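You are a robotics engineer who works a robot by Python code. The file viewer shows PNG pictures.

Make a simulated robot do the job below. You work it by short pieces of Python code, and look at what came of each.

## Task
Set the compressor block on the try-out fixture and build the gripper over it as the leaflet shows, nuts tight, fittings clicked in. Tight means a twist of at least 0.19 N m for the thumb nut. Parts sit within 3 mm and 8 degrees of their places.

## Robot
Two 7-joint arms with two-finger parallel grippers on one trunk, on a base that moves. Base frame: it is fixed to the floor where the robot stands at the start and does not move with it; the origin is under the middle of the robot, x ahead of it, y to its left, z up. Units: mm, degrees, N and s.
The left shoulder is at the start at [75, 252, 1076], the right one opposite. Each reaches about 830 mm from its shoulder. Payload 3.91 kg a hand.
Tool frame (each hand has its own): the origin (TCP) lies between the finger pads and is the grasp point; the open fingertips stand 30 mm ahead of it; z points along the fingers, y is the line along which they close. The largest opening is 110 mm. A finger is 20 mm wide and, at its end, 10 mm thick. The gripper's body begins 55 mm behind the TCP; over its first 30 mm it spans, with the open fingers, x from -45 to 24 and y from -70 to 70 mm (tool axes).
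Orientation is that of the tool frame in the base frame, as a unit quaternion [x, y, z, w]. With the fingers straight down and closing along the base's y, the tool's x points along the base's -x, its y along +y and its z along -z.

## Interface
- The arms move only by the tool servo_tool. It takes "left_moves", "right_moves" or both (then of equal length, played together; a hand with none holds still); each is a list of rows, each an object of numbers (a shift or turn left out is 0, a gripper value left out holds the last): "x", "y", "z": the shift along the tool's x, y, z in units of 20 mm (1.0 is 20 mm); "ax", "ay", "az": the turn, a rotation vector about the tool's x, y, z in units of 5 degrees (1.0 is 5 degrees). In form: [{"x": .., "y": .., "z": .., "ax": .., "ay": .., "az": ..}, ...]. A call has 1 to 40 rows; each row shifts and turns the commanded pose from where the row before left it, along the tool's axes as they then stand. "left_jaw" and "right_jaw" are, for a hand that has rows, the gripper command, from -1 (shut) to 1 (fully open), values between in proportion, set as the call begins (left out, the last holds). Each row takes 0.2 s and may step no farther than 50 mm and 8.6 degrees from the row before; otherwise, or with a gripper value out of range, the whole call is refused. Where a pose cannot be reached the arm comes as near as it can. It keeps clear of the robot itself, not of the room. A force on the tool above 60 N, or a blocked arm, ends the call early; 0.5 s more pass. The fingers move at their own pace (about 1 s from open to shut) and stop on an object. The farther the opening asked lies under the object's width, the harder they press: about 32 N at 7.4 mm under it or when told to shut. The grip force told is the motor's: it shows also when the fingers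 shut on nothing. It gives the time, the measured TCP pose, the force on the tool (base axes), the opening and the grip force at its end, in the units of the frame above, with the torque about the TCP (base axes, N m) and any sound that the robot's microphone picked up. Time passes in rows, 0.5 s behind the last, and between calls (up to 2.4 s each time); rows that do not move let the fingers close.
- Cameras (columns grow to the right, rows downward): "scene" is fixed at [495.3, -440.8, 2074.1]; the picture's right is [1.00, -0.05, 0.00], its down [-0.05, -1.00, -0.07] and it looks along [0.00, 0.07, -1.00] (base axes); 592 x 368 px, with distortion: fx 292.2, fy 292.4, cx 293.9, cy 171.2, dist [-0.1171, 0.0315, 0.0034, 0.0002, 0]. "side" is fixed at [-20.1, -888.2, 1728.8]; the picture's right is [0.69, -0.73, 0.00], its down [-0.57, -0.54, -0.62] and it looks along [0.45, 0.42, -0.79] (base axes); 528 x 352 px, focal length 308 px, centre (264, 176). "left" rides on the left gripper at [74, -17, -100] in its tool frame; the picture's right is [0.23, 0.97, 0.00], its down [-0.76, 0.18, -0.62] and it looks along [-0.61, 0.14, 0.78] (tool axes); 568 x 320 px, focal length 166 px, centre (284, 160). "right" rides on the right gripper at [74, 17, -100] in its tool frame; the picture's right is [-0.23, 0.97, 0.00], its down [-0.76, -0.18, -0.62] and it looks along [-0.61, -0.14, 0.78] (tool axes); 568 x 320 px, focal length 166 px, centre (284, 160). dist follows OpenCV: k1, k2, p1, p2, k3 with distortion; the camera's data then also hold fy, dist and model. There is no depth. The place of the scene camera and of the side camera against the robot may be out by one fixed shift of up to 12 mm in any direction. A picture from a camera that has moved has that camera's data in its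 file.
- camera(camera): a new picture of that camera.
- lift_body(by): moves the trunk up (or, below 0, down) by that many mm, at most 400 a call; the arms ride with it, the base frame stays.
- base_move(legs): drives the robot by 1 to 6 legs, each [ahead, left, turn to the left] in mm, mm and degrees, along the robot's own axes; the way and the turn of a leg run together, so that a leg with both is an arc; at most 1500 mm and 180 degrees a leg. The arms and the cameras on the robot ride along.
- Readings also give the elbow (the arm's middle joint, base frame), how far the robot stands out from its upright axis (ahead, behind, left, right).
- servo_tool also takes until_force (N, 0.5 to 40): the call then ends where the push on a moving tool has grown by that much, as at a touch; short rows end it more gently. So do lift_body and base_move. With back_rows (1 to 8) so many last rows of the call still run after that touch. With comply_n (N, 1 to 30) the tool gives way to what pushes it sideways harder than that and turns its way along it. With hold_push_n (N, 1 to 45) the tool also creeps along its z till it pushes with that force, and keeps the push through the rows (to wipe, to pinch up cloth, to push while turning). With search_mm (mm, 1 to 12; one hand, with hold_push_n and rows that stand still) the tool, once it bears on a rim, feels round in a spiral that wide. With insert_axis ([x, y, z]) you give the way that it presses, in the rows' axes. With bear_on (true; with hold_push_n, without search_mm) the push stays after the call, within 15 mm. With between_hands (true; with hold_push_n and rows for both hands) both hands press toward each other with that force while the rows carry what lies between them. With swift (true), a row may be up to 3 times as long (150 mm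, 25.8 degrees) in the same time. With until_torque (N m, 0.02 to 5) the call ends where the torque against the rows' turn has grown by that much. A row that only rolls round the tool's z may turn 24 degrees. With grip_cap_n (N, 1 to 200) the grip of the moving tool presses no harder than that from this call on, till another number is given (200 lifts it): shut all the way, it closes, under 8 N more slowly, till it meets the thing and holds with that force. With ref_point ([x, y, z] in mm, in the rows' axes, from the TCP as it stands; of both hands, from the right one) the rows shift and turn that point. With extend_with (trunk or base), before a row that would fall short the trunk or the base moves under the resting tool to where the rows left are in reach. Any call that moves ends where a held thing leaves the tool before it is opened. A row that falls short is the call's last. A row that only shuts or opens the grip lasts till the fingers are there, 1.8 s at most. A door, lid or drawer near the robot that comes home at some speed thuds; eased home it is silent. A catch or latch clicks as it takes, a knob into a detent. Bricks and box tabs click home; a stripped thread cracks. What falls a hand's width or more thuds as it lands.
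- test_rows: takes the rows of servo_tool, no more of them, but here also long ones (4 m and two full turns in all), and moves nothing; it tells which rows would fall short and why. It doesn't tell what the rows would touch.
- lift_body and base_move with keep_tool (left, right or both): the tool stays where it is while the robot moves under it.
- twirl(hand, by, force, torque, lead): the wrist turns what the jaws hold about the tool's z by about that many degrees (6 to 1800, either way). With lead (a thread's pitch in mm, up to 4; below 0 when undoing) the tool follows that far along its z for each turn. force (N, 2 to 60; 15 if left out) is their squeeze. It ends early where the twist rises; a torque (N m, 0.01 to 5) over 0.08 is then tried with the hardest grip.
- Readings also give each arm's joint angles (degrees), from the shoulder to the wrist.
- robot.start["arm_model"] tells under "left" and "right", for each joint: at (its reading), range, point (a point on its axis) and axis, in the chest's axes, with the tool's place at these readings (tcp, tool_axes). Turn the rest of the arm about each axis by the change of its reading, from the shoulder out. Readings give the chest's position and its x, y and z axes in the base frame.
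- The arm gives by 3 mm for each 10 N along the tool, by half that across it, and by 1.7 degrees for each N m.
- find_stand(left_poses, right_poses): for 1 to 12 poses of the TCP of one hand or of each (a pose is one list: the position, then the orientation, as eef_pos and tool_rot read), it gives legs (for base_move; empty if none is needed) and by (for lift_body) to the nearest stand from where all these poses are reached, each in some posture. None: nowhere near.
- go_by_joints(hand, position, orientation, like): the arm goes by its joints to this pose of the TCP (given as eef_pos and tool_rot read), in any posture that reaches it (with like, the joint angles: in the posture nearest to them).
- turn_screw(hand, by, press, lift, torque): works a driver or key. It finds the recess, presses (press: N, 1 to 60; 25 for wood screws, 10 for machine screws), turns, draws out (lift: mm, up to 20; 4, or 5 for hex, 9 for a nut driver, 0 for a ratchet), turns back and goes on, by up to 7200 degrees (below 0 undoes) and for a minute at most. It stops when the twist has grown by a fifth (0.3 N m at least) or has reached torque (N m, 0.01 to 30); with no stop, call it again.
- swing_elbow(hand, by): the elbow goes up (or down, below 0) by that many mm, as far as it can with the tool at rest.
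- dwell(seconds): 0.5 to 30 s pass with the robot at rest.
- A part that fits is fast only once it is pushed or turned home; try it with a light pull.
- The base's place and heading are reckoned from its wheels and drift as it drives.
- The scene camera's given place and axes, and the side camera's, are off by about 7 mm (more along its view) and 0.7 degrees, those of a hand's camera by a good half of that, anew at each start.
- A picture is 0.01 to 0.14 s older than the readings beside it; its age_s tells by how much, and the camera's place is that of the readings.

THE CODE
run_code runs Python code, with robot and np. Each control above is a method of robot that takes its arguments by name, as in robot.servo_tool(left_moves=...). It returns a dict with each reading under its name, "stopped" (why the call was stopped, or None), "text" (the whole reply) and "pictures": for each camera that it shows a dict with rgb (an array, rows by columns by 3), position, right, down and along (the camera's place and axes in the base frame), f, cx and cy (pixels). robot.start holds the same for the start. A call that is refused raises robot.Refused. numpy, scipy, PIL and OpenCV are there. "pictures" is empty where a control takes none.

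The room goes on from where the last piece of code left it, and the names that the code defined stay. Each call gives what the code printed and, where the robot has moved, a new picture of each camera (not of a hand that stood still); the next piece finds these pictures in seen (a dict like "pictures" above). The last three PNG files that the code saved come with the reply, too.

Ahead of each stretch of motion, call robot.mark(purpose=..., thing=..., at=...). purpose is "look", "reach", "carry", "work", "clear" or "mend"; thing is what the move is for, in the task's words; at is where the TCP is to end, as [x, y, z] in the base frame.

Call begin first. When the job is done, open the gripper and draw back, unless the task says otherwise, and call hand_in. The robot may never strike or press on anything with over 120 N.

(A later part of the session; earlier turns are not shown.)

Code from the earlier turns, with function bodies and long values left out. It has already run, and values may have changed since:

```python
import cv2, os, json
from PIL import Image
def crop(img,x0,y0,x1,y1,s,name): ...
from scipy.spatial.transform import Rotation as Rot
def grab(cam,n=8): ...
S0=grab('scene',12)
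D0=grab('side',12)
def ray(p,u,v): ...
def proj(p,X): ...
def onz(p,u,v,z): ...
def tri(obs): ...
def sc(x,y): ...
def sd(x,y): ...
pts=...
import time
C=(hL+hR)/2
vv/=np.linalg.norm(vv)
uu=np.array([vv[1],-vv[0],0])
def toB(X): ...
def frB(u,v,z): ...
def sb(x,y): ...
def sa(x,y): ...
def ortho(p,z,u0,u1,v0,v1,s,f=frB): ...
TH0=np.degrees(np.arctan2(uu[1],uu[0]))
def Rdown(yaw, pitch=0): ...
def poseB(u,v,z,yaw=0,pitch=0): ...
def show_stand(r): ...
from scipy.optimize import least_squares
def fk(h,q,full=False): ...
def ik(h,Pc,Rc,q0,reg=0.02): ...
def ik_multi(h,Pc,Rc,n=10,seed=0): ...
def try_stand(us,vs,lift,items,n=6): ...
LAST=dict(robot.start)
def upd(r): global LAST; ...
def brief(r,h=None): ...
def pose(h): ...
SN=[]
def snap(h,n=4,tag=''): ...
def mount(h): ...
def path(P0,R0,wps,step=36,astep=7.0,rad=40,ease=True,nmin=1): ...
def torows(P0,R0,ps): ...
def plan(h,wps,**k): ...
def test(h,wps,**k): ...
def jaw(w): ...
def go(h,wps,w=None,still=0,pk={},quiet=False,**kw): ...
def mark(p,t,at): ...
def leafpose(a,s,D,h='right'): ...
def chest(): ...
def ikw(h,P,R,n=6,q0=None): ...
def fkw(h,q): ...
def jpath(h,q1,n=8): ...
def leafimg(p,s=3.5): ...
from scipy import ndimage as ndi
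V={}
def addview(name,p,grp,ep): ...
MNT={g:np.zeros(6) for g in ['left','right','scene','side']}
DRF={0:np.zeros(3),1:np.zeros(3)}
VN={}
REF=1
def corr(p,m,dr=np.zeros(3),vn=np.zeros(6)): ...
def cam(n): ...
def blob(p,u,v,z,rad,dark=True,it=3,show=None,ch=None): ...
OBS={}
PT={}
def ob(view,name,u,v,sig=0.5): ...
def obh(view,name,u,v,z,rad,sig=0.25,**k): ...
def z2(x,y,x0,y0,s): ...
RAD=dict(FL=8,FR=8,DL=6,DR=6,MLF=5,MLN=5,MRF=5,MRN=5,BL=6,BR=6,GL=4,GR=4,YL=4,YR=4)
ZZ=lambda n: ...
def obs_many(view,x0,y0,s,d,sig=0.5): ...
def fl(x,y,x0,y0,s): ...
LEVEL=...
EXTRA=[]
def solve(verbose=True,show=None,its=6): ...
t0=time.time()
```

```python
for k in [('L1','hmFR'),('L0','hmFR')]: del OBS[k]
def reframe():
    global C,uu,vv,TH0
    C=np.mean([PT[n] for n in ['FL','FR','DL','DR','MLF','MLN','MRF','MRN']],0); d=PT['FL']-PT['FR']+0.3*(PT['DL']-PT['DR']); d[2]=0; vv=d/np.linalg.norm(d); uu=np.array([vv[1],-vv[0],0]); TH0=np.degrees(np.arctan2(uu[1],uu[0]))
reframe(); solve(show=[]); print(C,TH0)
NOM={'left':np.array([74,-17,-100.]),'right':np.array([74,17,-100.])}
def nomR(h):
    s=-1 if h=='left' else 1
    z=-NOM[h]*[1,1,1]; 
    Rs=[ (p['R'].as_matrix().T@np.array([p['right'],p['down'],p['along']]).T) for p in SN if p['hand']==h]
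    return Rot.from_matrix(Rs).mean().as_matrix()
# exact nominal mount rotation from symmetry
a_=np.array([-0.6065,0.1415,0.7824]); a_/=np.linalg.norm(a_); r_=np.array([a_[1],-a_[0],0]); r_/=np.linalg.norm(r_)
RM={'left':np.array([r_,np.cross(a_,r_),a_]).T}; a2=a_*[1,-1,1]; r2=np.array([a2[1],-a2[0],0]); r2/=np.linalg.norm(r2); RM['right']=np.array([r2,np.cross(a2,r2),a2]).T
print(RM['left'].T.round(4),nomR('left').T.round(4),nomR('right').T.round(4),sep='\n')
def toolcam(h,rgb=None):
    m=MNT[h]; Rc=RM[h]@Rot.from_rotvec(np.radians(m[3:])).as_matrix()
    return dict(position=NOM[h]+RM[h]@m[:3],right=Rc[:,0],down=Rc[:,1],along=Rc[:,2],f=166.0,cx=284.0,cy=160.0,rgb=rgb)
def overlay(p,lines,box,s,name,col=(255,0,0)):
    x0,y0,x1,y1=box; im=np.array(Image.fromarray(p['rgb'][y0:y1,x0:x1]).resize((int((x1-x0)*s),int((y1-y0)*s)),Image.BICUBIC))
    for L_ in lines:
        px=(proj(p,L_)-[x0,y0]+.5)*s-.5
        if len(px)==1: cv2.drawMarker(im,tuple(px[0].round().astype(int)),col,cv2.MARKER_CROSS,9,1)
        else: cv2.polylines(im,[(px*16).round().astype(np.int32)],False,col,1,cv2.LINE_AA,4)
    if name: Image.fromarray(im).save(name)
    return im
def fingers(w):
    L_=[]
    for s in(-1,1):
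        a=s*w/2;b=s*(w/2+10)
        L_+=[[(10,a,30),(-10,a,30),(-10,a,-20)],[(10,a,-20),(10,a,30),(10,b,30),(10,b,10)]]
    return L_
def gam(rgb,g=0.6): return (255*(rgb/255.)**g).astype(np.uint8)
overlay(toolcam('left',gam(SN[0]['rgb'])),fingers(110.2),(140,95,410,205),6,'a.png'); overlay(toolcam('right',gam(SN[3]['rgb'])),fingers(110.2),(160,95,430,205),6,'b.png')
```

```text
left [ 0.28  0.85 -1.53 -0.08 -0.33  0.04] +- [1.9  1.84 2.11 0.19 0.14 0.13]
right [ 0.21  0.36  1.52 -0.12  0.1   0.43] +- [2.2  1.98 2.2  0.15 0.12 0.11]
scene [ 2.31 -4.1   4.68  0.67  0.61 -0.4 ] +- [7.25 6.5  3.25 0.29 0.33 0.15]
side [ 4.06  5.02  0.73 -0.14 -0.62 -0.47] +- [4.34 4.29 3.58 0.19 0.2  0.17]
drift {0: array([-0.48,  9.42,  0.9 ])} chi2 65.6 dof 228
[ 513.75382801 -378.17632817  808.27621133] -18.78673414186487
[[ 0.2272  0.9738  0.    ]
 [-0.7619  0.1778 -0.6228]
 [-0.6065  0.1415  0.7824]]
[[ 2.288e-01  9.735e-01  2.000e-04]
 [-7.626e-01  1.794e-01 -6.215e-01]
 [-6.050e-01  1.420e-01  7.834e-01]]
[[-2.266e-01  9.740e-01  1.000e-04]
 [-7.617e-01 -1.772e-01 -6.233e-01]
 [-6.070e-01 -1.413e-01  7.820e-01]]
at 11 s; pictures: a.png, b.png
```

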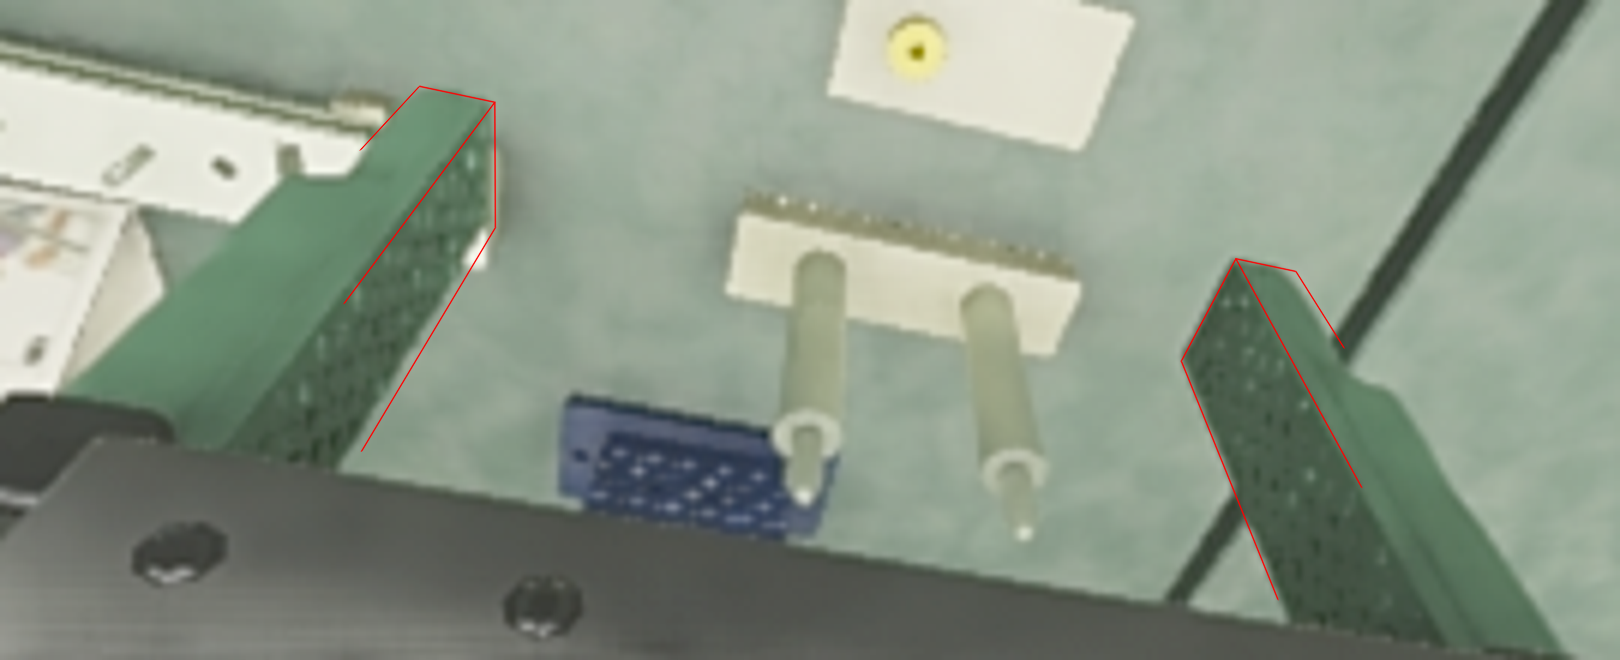

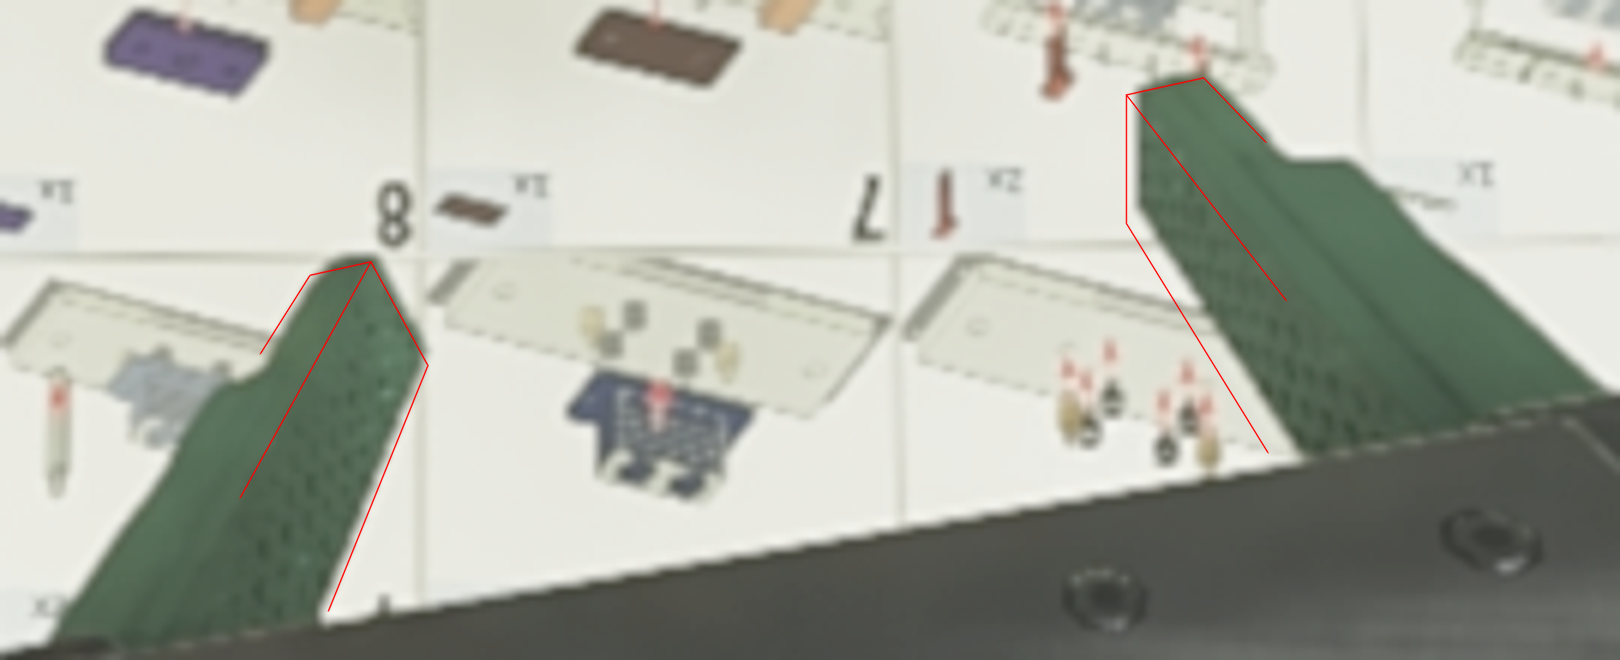

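```python
def edgepts(p,A,B,n=12,hw=3.5,pol=None):
    """subpixel edge points near the projected segment A-B"""
    g=ndi.gaussian_filter(p['rgb'].astype(np.float32).mean(2),0.4); a,b=proj(p,[A,B]); t=(b-a)/np.linalg.norm(b-a); nrm=np.array([-t[1],t[0]])
    ks=np.arange(-hw-1.5,hw+1.51,0.1); out=[]
    for s in np.linspace(0,1,n):
        c=a+(b-a)*s; prof=np.mean([ndi.map_coordinates(g,[c[1]+ks*nrm[1]+d*t[1],c[0]+ks*nrm[0]+d*t[0]],order=3,prefilter=False,mode='nearest') for d in(-.7,0,.7)],0)
        gr=np.gradient(prof); gr=np.abs(gr) if pol is None else np.maximum(pol*gr,0); i=15+np.argmax(gr[15:-15]); w=np.maximum(gr[i-15:i+16]-0.3*gr[i],0)
        k=(w*ks[i-15:i+16]).sum()/max(w.sum(),1e-9); out.append(np.r_[c+k*nrm,k,gr[i]*10])
    return np.array(out)
FE={'left':[],'right':[]}
for h,ims in [('left',[SN[0]['rgb'],V['L0']['p']['rgb']]),('right',[SN[3]['rgb'],SN[2]['rgb']])]:
  for im in ims:
    p=toolcam(h,gam(im,0.8))
    for s in(-1,1):
        y=s*55.1
        for nm,A,B in [('tip',(-6,y,30),(6,y,30)),('far',(-10,y,-8),(-10,y,24)),('end',(10,y+s*1.5,30),(10,y+s*5,30)),('near',(10,y,-15),(10,y,22))]:
            e=edgepts(p,A,B,8,hw=3.0); print(h,s,nm,np.median(e[:,2]).round(2),e[:,2].std().round(2),e[:,3].mean().round(1)); FE[h].append((s,nm,e))
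crop(gam(SN[0]['rgb']),180,100,240,160,14,'a.png'); crop(gam(SN[3]['rgb']),335,100,395,160,14,'b.png')
```

```text
left -1 tip -0.84 0.11 26.6
left -1 far -1.63 0.13 42.2
left -1 end 0.18 0.15 20.6
left -1 near -1.15 0.88 15.1
left 1 tip -0.4 0.1 49.7
left 1 far 0.25 1.29 39.4
left 1 end 0.04 0.06 38.0
left 1 near -0.32 0.16 11.8
left -1 tip -0.85 0.04 45.6
left -1 far -1.56 0.15 44.8
left -1 end 0.34 0.06 15.7
left -1 near -1.08 1.59 16.5
left 1 tip -0.53 0.06 28.6
left 1 far 0.2 1.91 16.8
left 1 end -0.04 0.04 34.7
left 1 near -0.37 0.79 8.5
right -1 tip 1.26 0.14 60.5
right -1 far -0.96 0.07 66.5
right -1 end 1.8 0.11 70.4
right -1 near 0.19 0.72 2.4
right 1 tip 1.74 0.01 72.5
right 1 far 3.36 0.19 55.6
right 1 end -0.95 0.25 52.0
right 1 near -1.38 1.14 10.0
right -1 tip 1.21 0.06 66.3
right -1 far -0.87 0.05 53.5
right -1 end 1.43 0.02 70.8
right -1 near -0.17 1.15 2.6
right 1 tip 1.67 0.03 72.3
right 1 far 3.48 0.17 57.5
right 1 end -0.93 0.17 67.3
right 1 near -2.0 1.15 9.3
at 11 s; pictures: a.png, b.png
```

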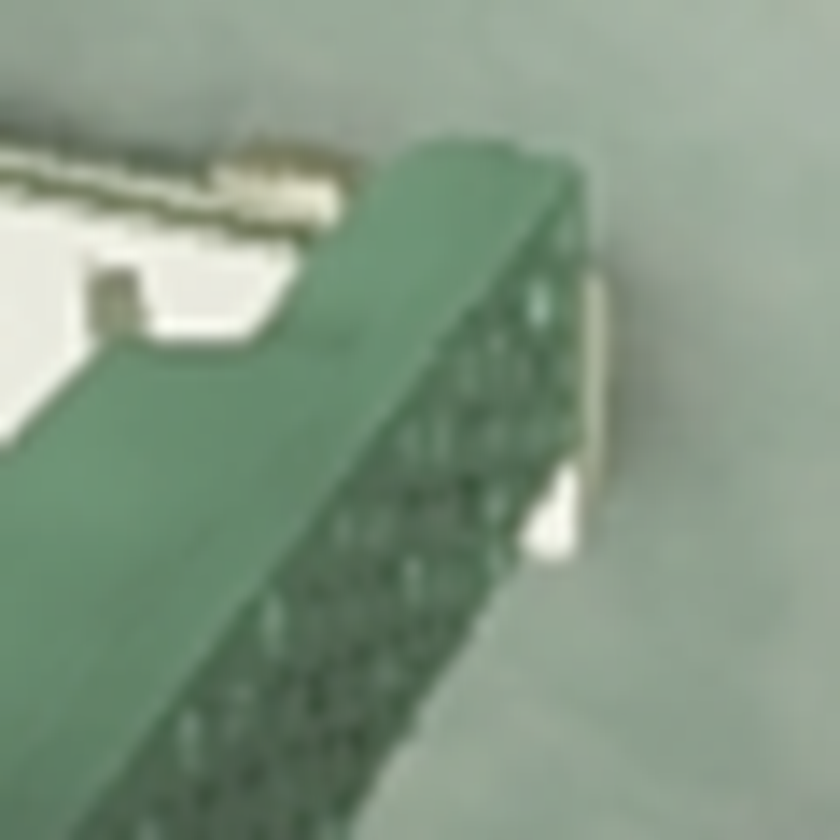

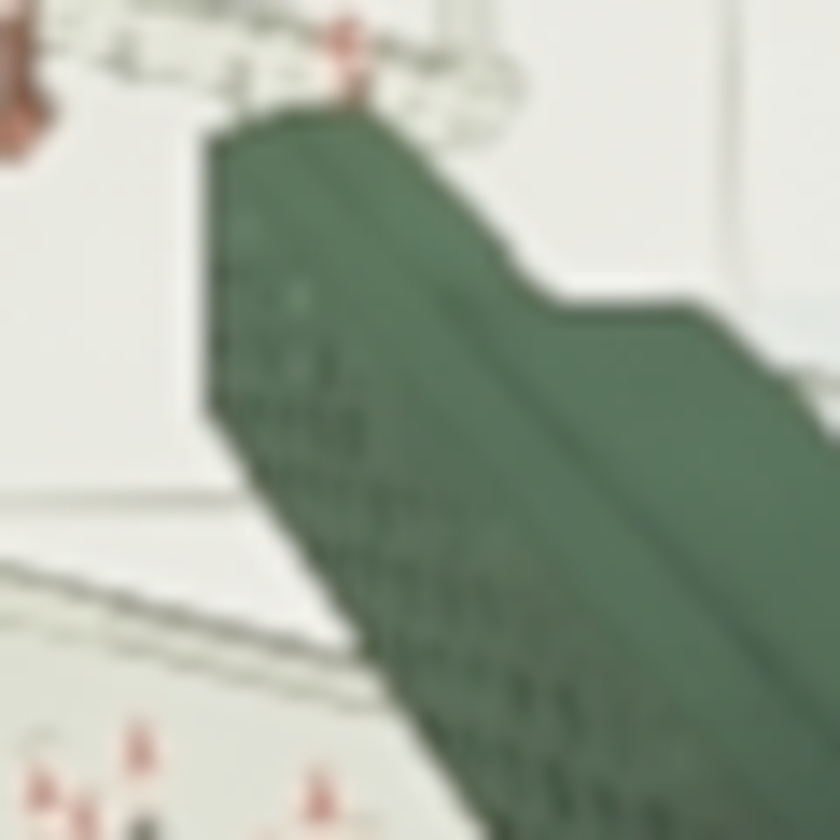

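```python
FEo=[]
for h in FE:
    for s,nm,e in FE[h]:
        if nm=='near' or e[:,2].std()>0.3:
            if nm!='far': continue
            e=e[np.abs(e[:,2]-np.median(e[:,2]))<0.4]
            if len(e)<4: continue
        FEo.append((h,s,nm,e[:len(e)//2,:2].mean(0))); FEo.append((h,s,nm,e[len(e)//2:,:2].mean(0)))
def fres(th):
    a,zt,a2,w=th; out=[]; cams={h:toolcam(h) for h in FE}
    for h,s,nm,px in FEo:
        y=s*w; A,B={'tip':((-6,y,zt),(6,y,zt)),'far':((-a,y,-8),(-a,y,24)),'end':((a2,y+s*1.5,30),(a2,y+s*5,30))}[nm]
        p0,p1=proj(cams[h],[A,B]); t=(p1-p0)/np.linalg.norm(p1-p0); out.append(((px-p0)@[-t[1],t[0]])/0.35)
    return np.r_[out,(a-9.3)/1,(zt-29.7)/0.6,(a2-(a+0.5))/0.6,(w-55.1)/0.25]
th0=np.array([9.3,29.7,9.8,55.1]); Jn=np.array([(fres(th0+1e-3*np.eye(4)[k])-fres(th0))/1e-3 for k in range(4)]).T; Jp=np.linalg.pinv(Jn)
def fextra():
    r=fres(th0); return r-Jn@(Jp@r)
EXTRA[:]=[fextra]; t0=time.time(); solve(show=['FL','FR','DL','DR','MLF','MLN','MRF','MRN','d1top','d2top','m1','m2','m3','m4','hdFL','hmFL']); print(time.time()-t0,th0-Jp@fres(th0),(fextra()*0.35).round(2))
for h in FE: print(h,toolcam(h)['position'])
reframe()
```

```text
left [ 0.64  1.49 -1.3  -0.04 -0.25 -0.06] +- [0.29 0.53 0.83 0.15 0.09 0.06]
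right [-1.03  1.82  2.72 -0.13  0.21  0.3 ] +- [0.27 0.48 0.82 0.13 0.09 0.06]
scene [ 2.21 -4.1   2.43  0.64  0.65 -0.52] +- [7.13 6.21 2.26 0.27 0.32 0.1 ]
side [ 6.41  4.87 -1.4  -0.17 -0.69 -0.58] +- [3.94 3.83 2.49 0.19 0.19 0.13]
drift {0: array([-1.9 ,  9.62,  0.89])} chi2 77.4 dof 280
DL [  1.2  71.8 807.2] [1.  0.7 1.2]
DR [  1.5 -72.1 807.3] [1.  0.6 1.2]
FL [  1.  164.6 807.2] [1.  0.7 1.2]
FR [   1.7 -165.   807.3] [1.  0.6 1.2]
MLF [ 28.3  39.8 807.2] [1.  0.6 1.2]
MLN [-25.6  39.8 807.2] [1.  0.7 1.2]
MRF [ 28.2 -40.1 807.3] [1.  0.6 1.2]
MRN [-26.  -40.4 807.3] [1.  0.6 1.2]
d1top [-32.7 417.  846.6] [1.3 1.1 1.5]
d2top [-33.7 479.1 846.6] [1.3 1.1 1.5]
hdFL [-10.6 510.  803.7] [1.7 1.6 1.6]
hmFL [-86.2 511.  802.6] [1.4 1.1 1.5]
m1 [-107.   291.5  822.5] [1.3 1.3 1.3]
m2 [-108.7  355.   822.5] [1.1 1.  1.3]
m3 [-108.4  416.8  822.5] [1.1 1.  1.3]
m4 [-108.2  479.   822.5] [1.2 1.  1.3]
1.1319279670715332 [ 9.11053085 29.74546095  9.5880618  55.10238035] [-0.08  0.09  0.08 -0.04 -0.11  0.1   0.23  0.04 -0.14 -0.06  0.02 -0.08
 -0.07 -0.07  0.03  0.11  0.1   0.11  0.07 -0.03 -0.16 -0.06 -0.07 -0.14
  0.11 -0.02 -0.05 -0.13  0.26  0.41 -0.06 -0.15  0.02  0.2   0.44 -0.01
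 -0.02 -0.02  0.08 -0.02 -0.   -0.01 -0.11 -0.23  0.16  0.25  0.45  0.14
 -0.07  0.03 -0.01  0.  ]
left [  73.8025029   -16.29812628 -101.94520986]
right [ 71.19221325  15.29128696 -99.00730717]
at 11 s; pictures: none, as the robot has not moved
```

```python
def circ(X,r,n=36):
    t=np.linspace(0,2*np.pi,n+1); return np.array(X)[None]+r*np.stack([np.cos(t),np.sin(t),0*t],1)
def stack(X,spec): return [circ([X[0],X[1],z],r) for z,r in spec]
L_=[]
for n in ['d1top','d2top']: L_+=stack(PT[n],[(803.7,11),(817.7,11),(840,4.5)])
for n in ['m1','m2','m3','m4']: L_+=stack(PT[n],[(802.6,11),(822.5,11)])
for n in ['p1top','p2top']: L_+=stack(PT[n],[(806,11),(932,11),(963,5)])
L_+=stack(PT['nutL'],[(PT['nutL'][2],12.5),(PT['nutL'][2]-10,12.5),(785,9)])
overlay(cam('L0'),L_,(20,45,185,255),6,'a.png'); overlay(cam('L1'),L_,(255,0,395,195),6,'b.png')
for h in ['left']:
    for t in [(-33,417,930),(-33,479,930),(-108,291,830),(0,-72,900),(27,40,900)]:
        print(t,ikw(h,frB(*t),Rdown(TH0)))
print(toB(chest()[0]))
```

```text
(-33, 417, 930) (array([-19.78534109, 111.65643326,  19.24711721, 113.8269513 ,
        95.96742631, -61.58451077,  33.49795772]), np.float64(0.0010897419241386612))
(-33, 479, 930) (array([-12.96118621, 106.72400526,  12.59738085, 106.42885997,
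        97.51231993, -64.09785234,  21.49034248]), np.float64(0.0010373920415021407))
(-108, 291, 830) (array([ 72.95843544,  70.26995809, -80.65970887, 129.98488786,
        62.17208308, -77.64709631,  61.59162296]), np.float64(0.003539885420631924))
(0, -72, 900) (array([104.81354461,   3.60884723, -97.8495557 ,  88.2546869 ,
        83.15215915, -81.55686092,  85.52826218]), np.float64(0.001769961287156014))
(27, 40, 900) (array([105.39463271,  21.19873968, -97.95416141,  98.07672576,
        82.49773016, -80.71825659,  77.80107731]), np.float64(0.0010028751683557049))
[-402.51247435  -15.81614014 1191.1       ]
at 11 s; pictures: a.png, b.png
```

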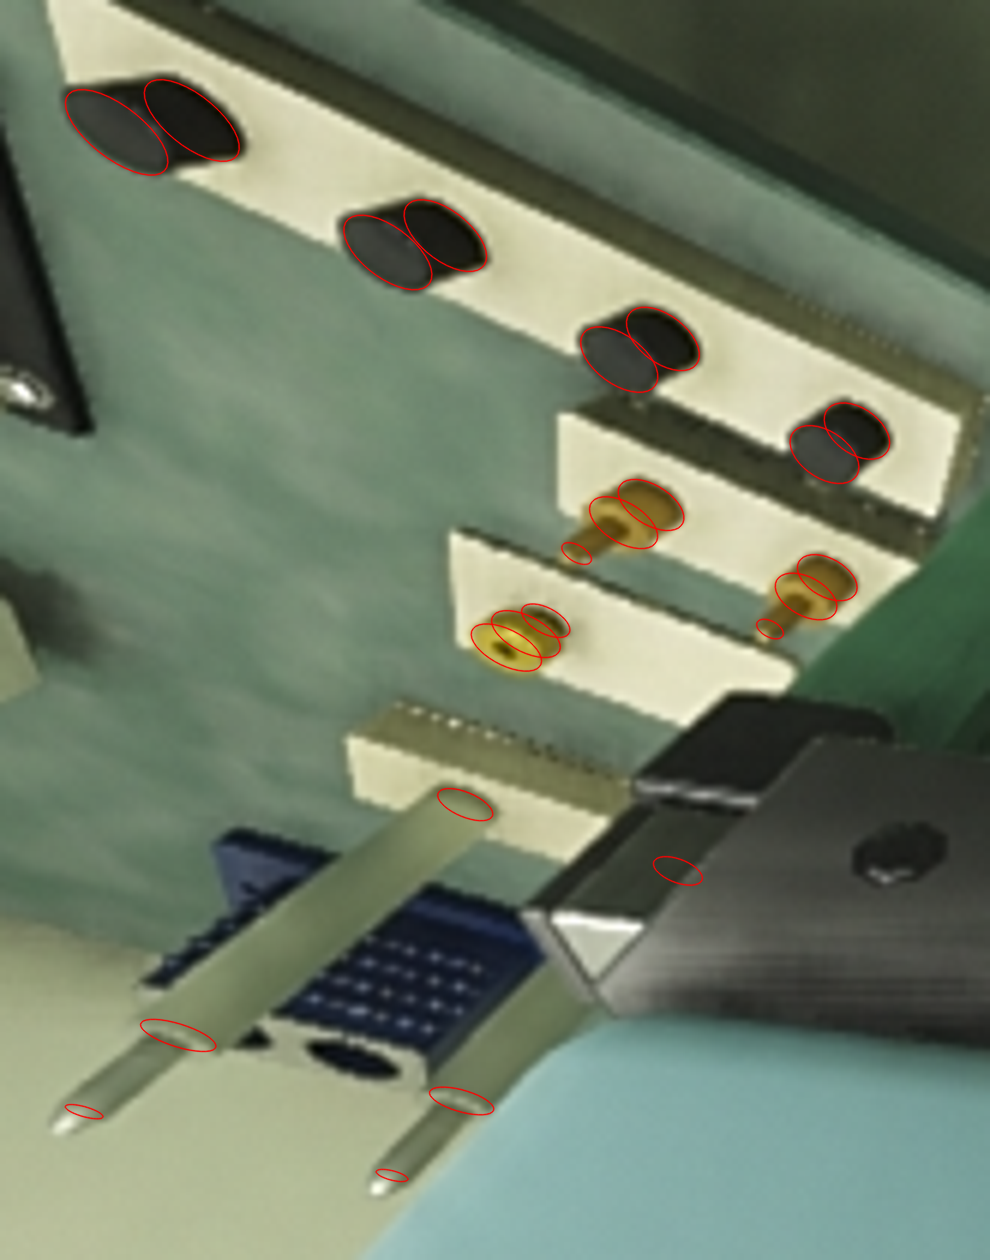

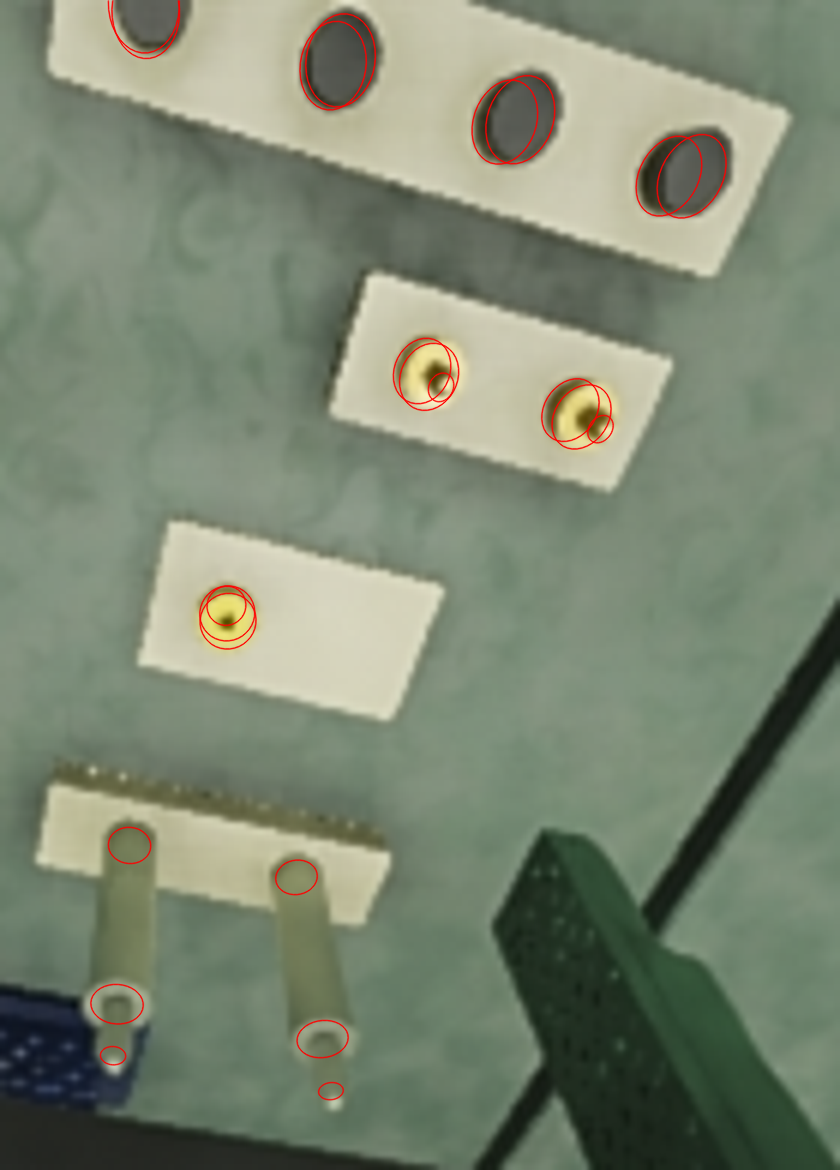

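```python
def RB(yaw=0,pitch=0): return Rdown(TH0+yaw,pitch)
def W(u,v,z,yaw=0,pitch=0): return (frB(u,v,z),RB(yaw,pitch))
test('left',[W(-33,417,900),W(-33,417,836),W(-33,417,900),W(0,-72,900)],pk={}) if False else None
test('left',[W(-33,417,900),W(-33,417,836),W(-33,417,900),W(0,-72,900)])
test('left',[W(-33,417,900),W(-33,417,836),W(-33,417,900),W(0,72,900)])
q1,e=ikw('left',*W(-33,417,930),q0=[85,75,-75,115,80,-75,35]); print(q1.round(),e); jpath('left',q1)
test('right',[W(200,-230,1050,0,10),W(-20,-330,1000)])
```

```text
26 rows: left hand would fall short: row 21, 22, 23, 24, 25, 26 (row 21: joint 1, 2 at its end (1 is at the shoulder); short by 38.0 mm and 0.0 degrees; another posture of the arm reaches the last pose; with extend_with the robot looks for a place from which the rows are in reach)
22 rows: left hand would fall short: row 20, 21, 22 (row 20: joint 1, 2 at its end (1 is at the shoulder); short by 3.0 mm and 0.0 degrees; another posture of the arm reaches the last pose; with extend_with the robot looks for a place from which the rows are in reach)
[ 89.  80. -76. 114.  83. -84.  33.] 0.0014415022498583724
0.0 [   2.  330. 1149.] z-axis [ 0.  0. -1.] elbow [-265.  479. 1380.]
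0.12 [ -16.  405. 1145.] z-axis [ 0.05  0.02 -1.  ] elbow [-312.  506. 1367.]
0.25 [ -40.  462. 1126.] z-axis [ 0.06  0.01 -1.  ] elbow [-350.  529. 1341.]
0.38 [ -62.  496. 1093.] z-axis [ 0.06 -0.01 -1.  ] elbow [-376.  547. 1306.]
0.5 [ -74.  509. 1052.] z-axis [ 0.04 -0.04 -1.  ] elbow [-387.  560. 1266.]
0.62 [ -76.  502. 1010.] z-axis [ 0.01 -0.06 -1.  ] elbow [-384.  567. 1227.]
0.75 [-67. 480. 974.] z-axis [-0.01 -0.07 -1.  ] elbow [-367.  570. 1193.]
0.88 [-52. 450. 946.] z-axis [-0.02 -0.05 -1.  ] elbow [-339.  567. 1169.]
1.0 [-33. 417. 930.] z-axis [ 0.  0. -1.] elbow [-304.  560. 1158.]
12 rows: every row is in reach
at 11 s; pictures: scene, side
```

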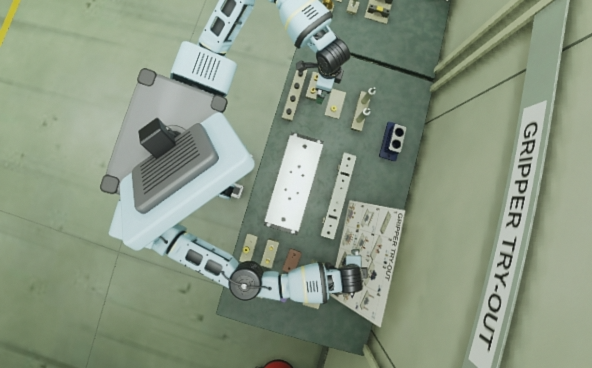

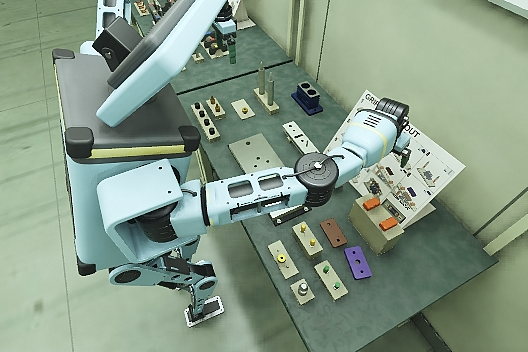

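```python
w=W(60,-340,1000); mark('clear','the leaflet',w[0])
go('right',[W(230,-235,1035,0,10),w])
p=snap('right',6); addview('R4',p,'right',1)
w=W(-33,417,925); q1,e=ikw('left',*w,q0=[85,75,-75,115,80,-75,35])
mark('reach','brass locating pin',w[0])
r=robot.go_by_joints(hand='left',position=[float(x) for x in w[0]],orientation=[float(x) for x in w[1].as_quat()],like=[float(x) for x in q1]); brief(r,'left')
p=snap('left',6); addview('L2',p,'left',1)
L_=[]
for n in ['d1top','d2top']: L_+=stack(PT[n],[(803.7,10.5),(818.7,10.5),(840,4)])
overlay(cam('L2'),L_,(200,0,420,140),6,'a.png')
crop(V['R4']['p']['rgb'],150,0,568,180,3.8,'b.png')
```

```text
t 13.7 stopped: None
  right B [  59.  -337.2  999.6] F [0.2, -0.9, -0.1] T [0.0, -0.02, -0.05] w 110.2 g 0.2 q [110  58 -86 103  89 -93  45]
   err [-0.1  3.  -0.4] [-0.34  0.06 -0.33] elbow [-179. -531. 1178.]
   >> ["right joints allow a turn about the tool's z of: [120.0, -210.0]"]
t 17.6 stopped: None
  left B [-33.2 416.8 925.1] F [-0.4, 0.0, 0.2] T [0.0, -0.03, -0.01] w 110.2 g 0.0 q [ 82  80 -69 114  82 -84  34]
at 18 s; pictures: scene, right, left, side, a.png, b.png
```

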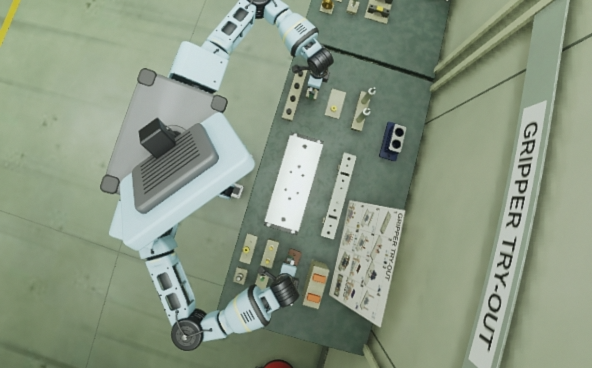

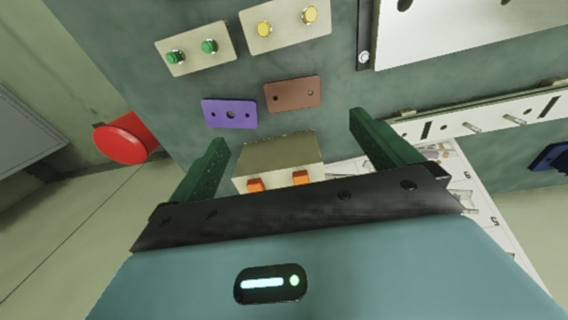

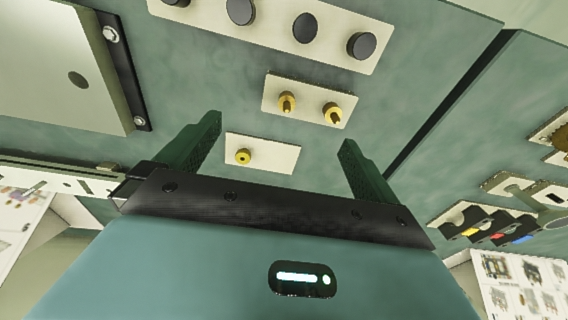

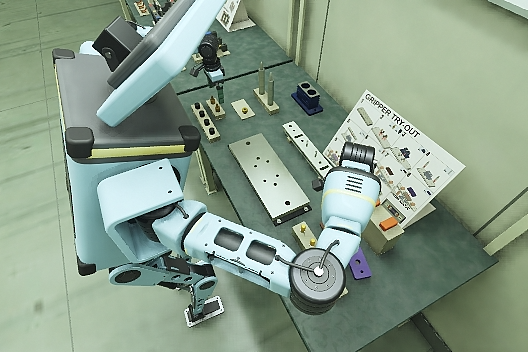

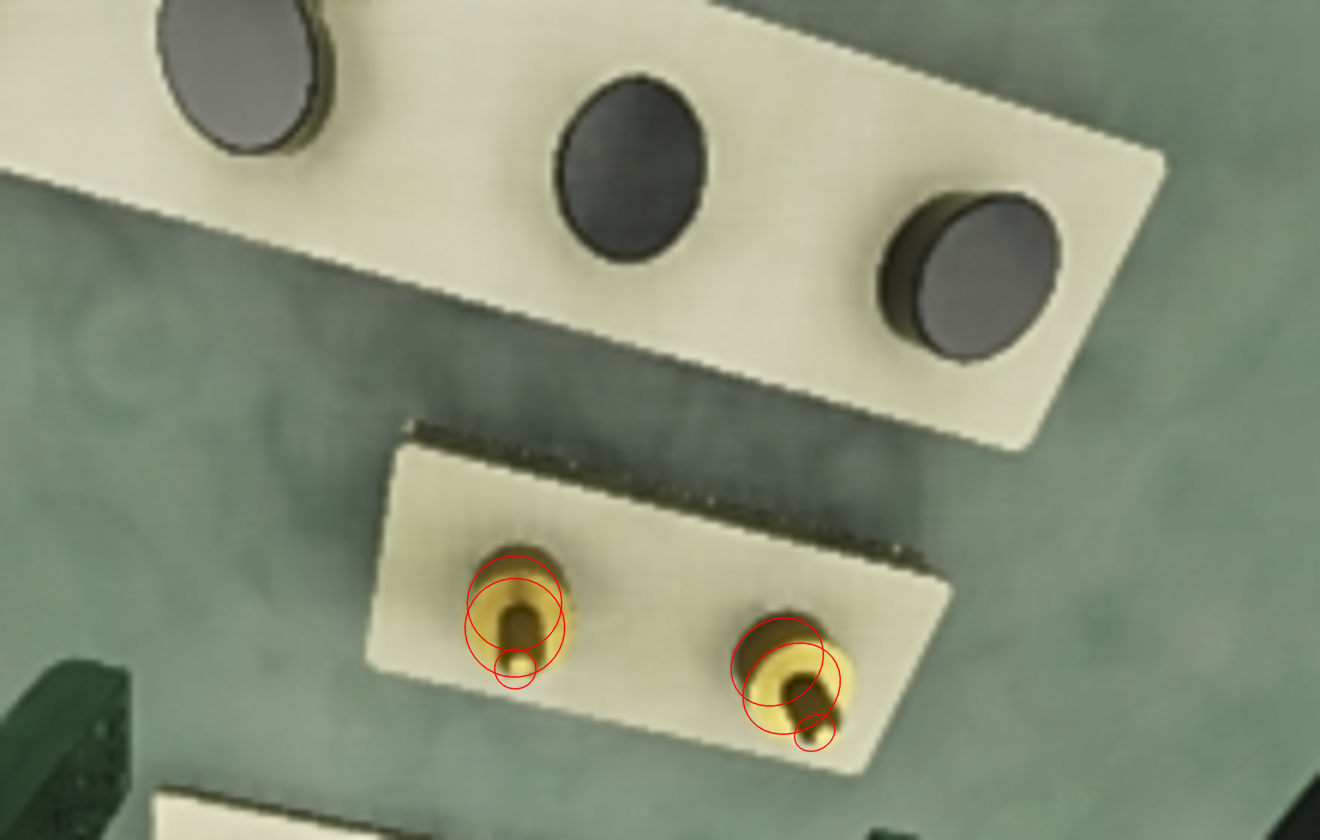

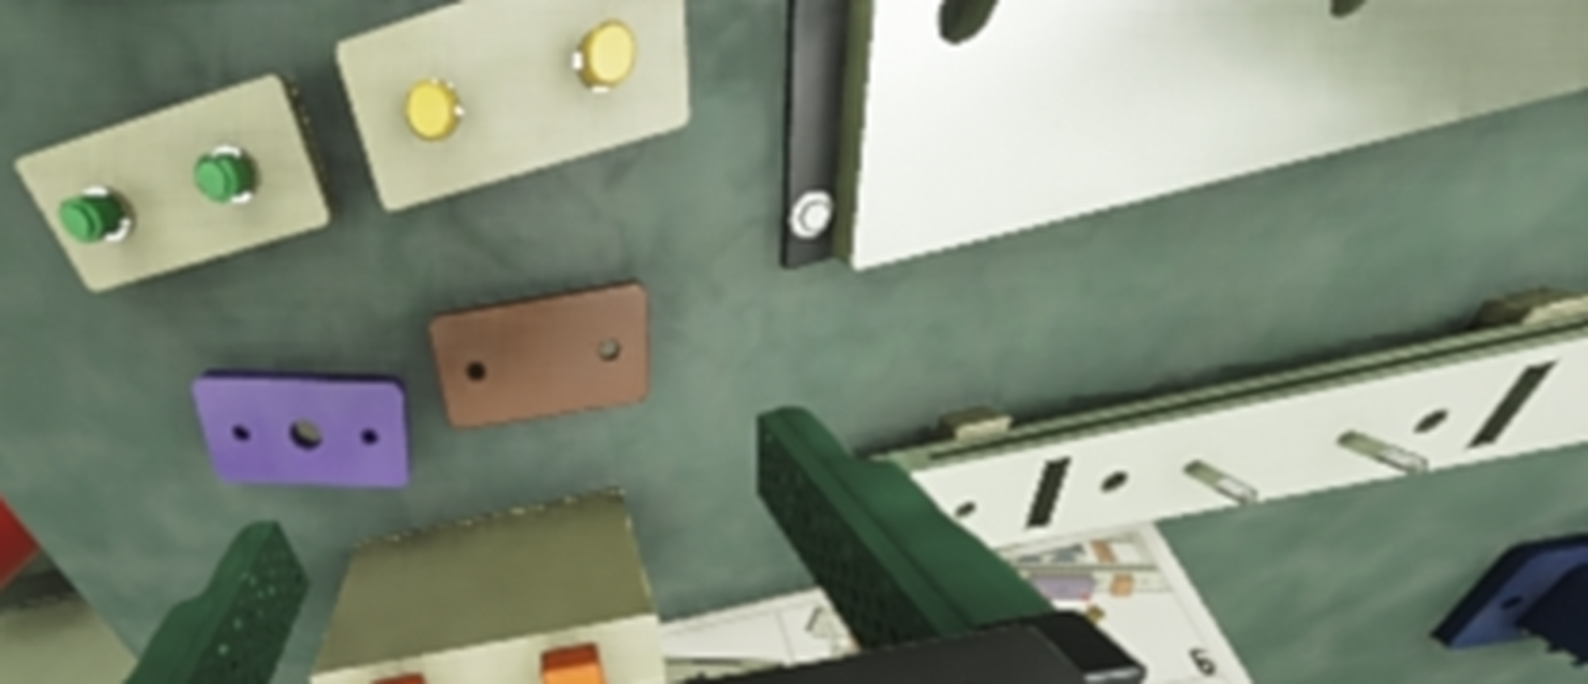

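```python
def campose(p):
    h=p['hand']; Rc=np.array([p['right'],p['down'],p['along']]).T; R=Rot.from_matrix(Rc@RM[h].T); return np.array(p['position'])-R.apply(NOM[h]),R
for p in SN:
    P_,R_=campose(p); print(p['hand'],(P_-p['P']).round(2),np.degrees((R_*p['R'].inv()).as_rotvec()).round(2))
def cfit(p,X,r,hw=2.0,pol=0,ang=None,ch=None,it=3,fixr=False,ret=False):
    """fit a level circle (centre near X, radius near r) to edges; pol +1: brighter outside"""
    g=p['rgb'].astype(np.float32); g=g.mean(2) if ch is None else g@np.array(ch,np.float32); g=ndi.gaussian_filter(g,0.4); X=np.array(X,float)
    th=np.radians(np.arange(0,360,8.0) if ang is None else np.array(ang,float)); D=np.cos(th)[:,None]*uu+np.sin(th)*1.0*np.ones((3,1)) .T.T[0][0]*1 if False else np.cos(th)[:,None]*uu+np.sin(th)[:,None]*vv
    for k in range(it):
        rs=r+np.linspace(-hw-1,hw+1,61); px=proj(p,(X[None,None]+D[:,None]*rs[None,:,None]).reshape(-1,3)).reshape(len(th),61,2)
        ok=(px[...,0].min(1)>0)&(px[...,0].max(1)<g.shape[1]-1)&(px[...,1].min(1)>0)&(px[...,1].max(1)<g.shape[0]-1)
        pr=ndi.map_coordinates(g,[px[...,1],px[...,0]],order=3,prefilter=False,mode='nearest'); gr=np.gradient(pr,axis=1); gr=np.abs(gr) if pol==0 else np.maximum(pol*gr,0)
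        m=int(30/(hw+1)); i=m+gr[:,m:-m].argmax(1); pk=gr[np.arange(len(th)),i]; w=np.maximum(gr-0.5*pk[:,None],0)*(np.abs(np.arange(61)[None]-i[:,None])<=m*1.5)
        re=(w*rs).sum(1)/np.maximum(w.sum(1),1e-9); wt=ok*np.minimum(pk/max(np.median(pk[ok]),1e-9),1.0)
        A=np.stack([np.cos(th),np.sin(th),np.ones(len(th))*(0 if fixr else 1)],1); ww=wt.copy()
        for j in range(6):
            s=np.linalg.lstsq(A*ww[:,None],(re-r)*ww,rcond=None)[0]; e=re-r-A@s; ww=wt/(1+(e/0.4)**2)**.5
        X=X+s[0]*uu+s[1]*vv; r=r+s[2]; hw=max(hw*0.7,1.0)
    return X,r,np.median(np.abs(e[ok]))
def obc(view,name,r,z=None,sig=0.25,X=None,**k):
    p=cam(view); X=np.array(PT[name] if X is None else X,float)
    if z is not None: X[2]=z
    Xn,rn,e=cfit(p,X,r,**k); px=proj(p,Xn)[0]; ob(view,name,*px,sig); print(view,name,'shift',(toB(Xn)-toB(X))[:2].round(2),'r',round(rn,2),'e',round(e,2)); return Xn
def autoholes(view,names,sig=0.22,margin=2):
    p=cam(view)
    for n in names:
        px=proj(p,PT[n])[0]; ring=proj(p,circ(PT[n],RAD[n]*1.5))
        if ring.min()<0 or ring[:,0].max()>567 or ring[:,1].max()>319: continue
        r_,d=obh(view,n,*px,PT[n][2],RAD[n],sig); print(view,n,'r',round(float(r_),2),'dpx',d.round(2))
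RAD.update(YL=4.7,YR=4.7,GL=4.3,GR=4.3,DL=5.7,DR=5.7)
autoholes('L2',['FL']); autoholes('R4',['YR','YL','GR'])
for n in ['m2','m3','m4']:
    obc('L2',n,11.5,hw=2.5); obc('L1',n,11.5,hw=2.5,sig=0.4)
obc('L2','nutL',12.5,ch=[1,0,-1],hw=3)
obs_many('L2',200,0,6,dict(d1top=(519,664),d2top=(821,733),hdNR=(398,443),hdFR=(363,664),hdNL=(955,587),hdFL=(861,779),hmFL=(1024,455),hmNL=(1169,157),hnNR=(152,790)))
obs_many('R4',150,0,3.8,dict(purple=(305,433),fxFR=(855,270),bkhR=(1513,603)))
solve(show=['FL','FR','DL','DR','d1top','d2top','m1','m2','m3','m4','hdFL','hmFL','nutL']); reframe()
```

```text
left [-0.91 -1.33 -0.03] [-0.    0.1   0.09]
right [0.51 1.99 1.66] [ 0.01 -0.06  0.03]
right [0.51 0.09 0.17] [-0.1  -0.09  0.03]
right [-0.15  1.41 -0.21] [0.01 0.05 0.02]
right [-1.43  0.62  1.7 ] [-0.03  0.08  0.12]
left [-0.57 -1.29 -0.32] [-0.09 -0.   -0.  ]
L2 FL r 9.82 dpx [-0.6 -0.6]
R4 YR r 5.13 dpx [-0.01 -1.78]
R4 YL r 5.14 dpx [ 0.4  -2.26]
R4 GR r 5.17 dpx [-2.21  0.12]
L2 m2 shift [-0.9 -0.4] r 11.46 e 0.17
L1 m2 shift [-0.15 -0.05] r 12.33 e 0.29
L2 m3 shift [-1.76  0.68] r 11.96 e 0.13
L1 m3 shift [-0.17 -0.6 ] r 12.81 e 0.79
L2 m4 shift [-2.1   1.18] r 12.0 e 0.13
L1 m4 shift [-1.16  0.54] r 11.99 e 0.27
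L2 nutL shift [-0.52 -0.39] r 12.65 e 0.4
left [ 0.72  2.14 -1.55  0.2  -0.28 -0.03] +- [0.24 0.46 0.83 0.11 0.07 0.06]
right [-1.    2.34  2.4   0.04  0.19  0.31] +- [0.24 0.45 0.8  0.11 0.08 0.05]
scene [ 1.33 -2.61  1.29  0.73  0.61 -0.52] +- [7.04 6.06 2.14 0.27 0.32 0.1 ]
side [ 6.75  4.03 -2.73 -0.23 -0.78 -0.48] +- [3.87 3.77 2.4  0.18 0.19 0.13]
drift {0: array([-2.47, 10.  ,  0.83])} chi2 123.7 dof 320
  bad L1 GR [-0.61  0.55]
DL [ -1.8  71.7 807.7] [0.7 0.5 1. ]
DR [ -1.9 -72.2 807.8] [0.7 0.5 1. ]
FL [ -1.5 164.6 807.8] [0.7 0.5 1. ]
FR [  -1.8 -164.9  807.8] [0.8 0.6 1. ]
d1top [-36.  417.1 845.8] [0.8 0.6 1.4]
d2top [-36.2 478.5 845.7] [0.9 0.7 1.4]
hdFL [-11.8 510.9 804.1] [1.1 0.9 1.4]
hmFL [-87.1 511.3 803.3] [0.8 0.7 1.3]
m1 [-109.6  292.1  823.6] [1.1 1.2 1.2]
m2 [-110.7  355.1  823.6] [0.6 0.4 1.2]
m3 [-111.1  417.7  823.6] [0.6 0.4 1.2]
m4 [-111.1  480.1  823.6] [0.7 0.6 1.2]
nutL [ 75.8 368.5 805.8] [1.1 0.7 1.5]
at 18 s; pictures: none, as the robot has not moved
```

```python
import copy
def fromtcp(p,h,P,R):
    q=dict(p); Rc=R.as_matrix()@RM[h]; q['position']=P+R.apply(NOM[h]); q['right'],q['down'],q['along']=Rc.T; return q
for v,h in [('L0','left'),('R0','right')]:
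    V[v]['p']=dict(V[v]['p'],hand=h,P=np.array(robot.start[h+'_eef_pos']),R=Rot.from_quat(robot.start[h+'_tool_rot']))
keep={v:V[v]['p'] for v in V}
for v in V:
    if V[v]['grp'] in('left','right'): p=keep[v]; V[v]['p']=fromtcp(p,p['hand'],p['P'],p['R'])
print('TCP based'); solve(show=[]); print({v:VN[v].round(2) for v in VN})
for v in V: V[v]['p']=keep[v]
print('camera based'); solve(show=[]); print({v:VN[v].round(2) for v in VN})
def toolpose(view):
    c=cam(view); h=V[view]['grp']; t=toolcam(h)
    R=np.array([c['right'],c['down'],c['along']]).T@np.array([t['right'],t['down'],t['along']]); return c['position']-R@t['position'],Rot.from_matrix(R)
print(toB(toolpose('L2')[0]),toB(pose('left')[0]))
```

```text
TCP based
left [ 0.37  2.14 -1.34  0.24 -0.16 -0.11] +- [0.24 0.46 0.83 0.11 0.07 0.06]
right [-1.41  1.91  2.51 -0.11  0.34  0.29] +- [0.24 0.45 0.81 0.11 0.08 0.05]
scene [ 1.85 -0.37 -0.38  0.83  0.63 -0.58] +- [7.1  6.11 2.16 0.27 0.32 0.1 ]
side [ 9.05  6.87 -3.85 -0.11 -0.85 -0.53] +- [3.89 3.78 2.41 0.18 0.19 0.13]
drift {0: array([-1.17,  9.95,  0.88])} chi2 125.6 dof 320
  bad L1 GR [-0.65  0.64]
{'L0': array([ 0.  ,  0.07,  0.01,  0.01, -0.  ,  0.01]), 'R0': array([-0.  , -0.06, -0.03, -0.  ,  0.  , -0.01]), 'L1': array([-0.17,  0.02,  0.18, -0.03,  0.03,  0.01]), 'R1': array([-0.1 ,  0.18,  0.05,  0.05,  0.02,  0.01]), 'R2': array([ 0.35, -0.13,  0.08, -0.03, -0.06,  0.  ]), 'R3': array([-0.34,  0.14, -0.09,  0.02,  0.04, -0.  ]), 'R4': array([ 0.17, -0.04,  0.1 , -0.01, -0.03, -0.02]), 'L2': array([ 0.09, -0.18, -0.3 ,  0.  , -0.  , -0.01])}
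camera based
left [ 0.72  2.14 -1.54  0.2  -0.28 -0.03] +- [0.24 0.46 0.83 0.11 0.07 0.06]
right [-0.99  2.34  2.41  0.04  0.19  0.31] +- [0.25 0.45 0.81 0.11 0.08 0.05]
scene [ 1.34 -2.61  1.3   0.73  0.61 -0.52] +- [7.04 6.06 2.14 0.27 0.32 0.1 ]
side [ 6.75  4.03 -2.73 -0.23 -0.78 -0.48] +- [3.87 3.77 2.4  0.18 0.19 0.13]
drift {0: array([-2.47,  9.97,  0.83])} chi2 123.7 dof 320
  bad L1 GR [-0.61  0.55]
{'L0': array([-0.06, -0.02,  0.02, -0.01,  0.01, -0.01]), 'R0': array([ 0.06,  0.03,  0.03,  0.02, -0.02, -0.01]), 'L1': array([-0.01,  0.09,  0.03,  0.  , -0.  , -0.  ]), 'R1': array([-0.23, -0.  , -0.13, -0.01,  0.06,  0.01]), 'R2': array([ 0.1 ,  0.19,  0.03,  0.03, -0.01,  0.05]), 'R3': array([-0.23, -0.09, -0.03, -0.  ,  0.03, -0.02]), 'R4': array([ 0.37, -0.11,  0.18, -0.01, -0.06, -0.06]), 'L2': array([-0.01, -0.08, -0.13, -0.  ,  0.01,  0.  ])}
[-31.89472769 415.5357153  924.64359319] [-31.76615263 417.01995683 925.1       ]
at 18 s; pictures: none, as the robot has not moved
```

```python
import re
src_solve=None
CUR={}
def look(h,name=None,n=5,ep=None):
    p=snap(h,n); name=name or (h[0].upper()+str(1+max(int(k[1:]) for k in V if k[0]==h[0].upper() and k[1:].isdigit())))
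    addview(name,p,h,EP if ep is None else ep); CUR[h]=(name,LAST['t']); return name
EP=1; CUR['left']=('L2',LAST['t'])
def w2o(P,R):
    """world (fit) pose -> odometry frame of the present stand"""
    d=DRF[EP]; Rz=Rot.from_euler('z',d[2],degrees=True); return Rz.inv().apply(P-C-np.array([d[0],d[1],0]))+C, Rz.inv()*R
def o2w(P,R):
    d=DRF[EP]; Rz=Rot.from_euler('z',d[2],degrees=True); return Rz.apply(P-C)+C+np.array([d[0],d[1],0]), Rz*R
def wpose(h):
    if h in CUR and CUR[h][1]==LAST['t']: return toolpose(CUR[h][0])
    return o2w(*pose(h))
def plan(h,wps,**k):
    P,R=wpose(h); return torows(P,R,path(P,R,wps,**k))
def send(h,rows,w=None,quiet=False,**kw):
    rows=[x if x else dict(x=0.0) for x in rows]; a={h+'_moves':rows}
    if w is not None: a[h+'_jaw']=jaw(w)
    r=robot.servo_tool(**a,**kw); upd(r)
    if not quiet: rep(r,h)
    return r
def rep(r,h):
    P,R=o2w(*pose(h)); tilt=np.degrees((R*RB(0).inv()).as_rotvec()); F=np.array(r[h+'_contact_force']); T=np.array(r[h+'_ft_torque'])
    print(f"t{r['t']} {h} B{toB(P).round(1)} rot{np.round([tilt@uu,tilt@vv,tilt[2]],1)} F{np.round([F@uu,F@vv,F[2]],1)} T{np.round([T@uu,T@vv,T[2]],2)} w{r[h+'_width']} g{r[h+'_grip_force']} q{np.round(r[h+'_joint angles']).astype(int)} elb{toB(np.array(r[h+'_elbow'])).round()} stop:{r['stopped']}")
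    ex=[l for l in r['text'].split('\n') if not any(l.startswith(k) for k in ['t:','left_','right_','trunk tr','robot x','stands','chest','left joints allow','right joints allow'])]
    if ex: print('   >>',ex)
def go(h,wps,w=None,still=0,pk={},**kw):
    return send(h,plan(h,wps,**pk)+[{}]*still,w,**kw)
def mark(p,t,at): robot.mark(purpose=p,thing=t,at=[round(float(x),1) for x in w2o(np.array(at,float),Rot.identity())[0]])
def at(n,z,yaw=0,du=0,dv=0):
    b=toB(PT[n]); return W(b[0]+du,b[1]+dv,z,yaw)
g=at('d1top',837.3); mark('reach','brass locating pin',g[0])
P0,R0=wpose('left'); zs=[920,912,900,882,864,850,841,837.3]
ps=[(np.r_[P0[:2]+(g[0][:2]-P0[:2])*min(1,(i+1)/3),z],g[1]) for i,z in enumerate(zs)]
send('left',torows(P0,R0,ps),w=42)
v=look('left'); print(toB(toolpose(v)[0]),toB(g[0]))
L_=[]
for n in ['d1top','d2top']: L_+=stack(PT[n],[(804.1,11),(819,11),(840,4)])
overlay(cam(v),L_,(200,40,420,200),6,'a.png')
```

```text
t19.7 left B[-34.5 418.8 838.2] rot[-0.4  0.1 -0.3] F[0.2 0.1 0. ] T[ 0.   -0.01  0.01] w42.0 g0.0 q[ 77  77 -77 109  76 -72  33] elb[-292.  555. 1128.] stop:None
[-33.94767264 418.59762807 839.22634724] [-34.59721876 417.27597156 837.3       ]
at 20 s; pictures: scene, left, side, a.png
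```

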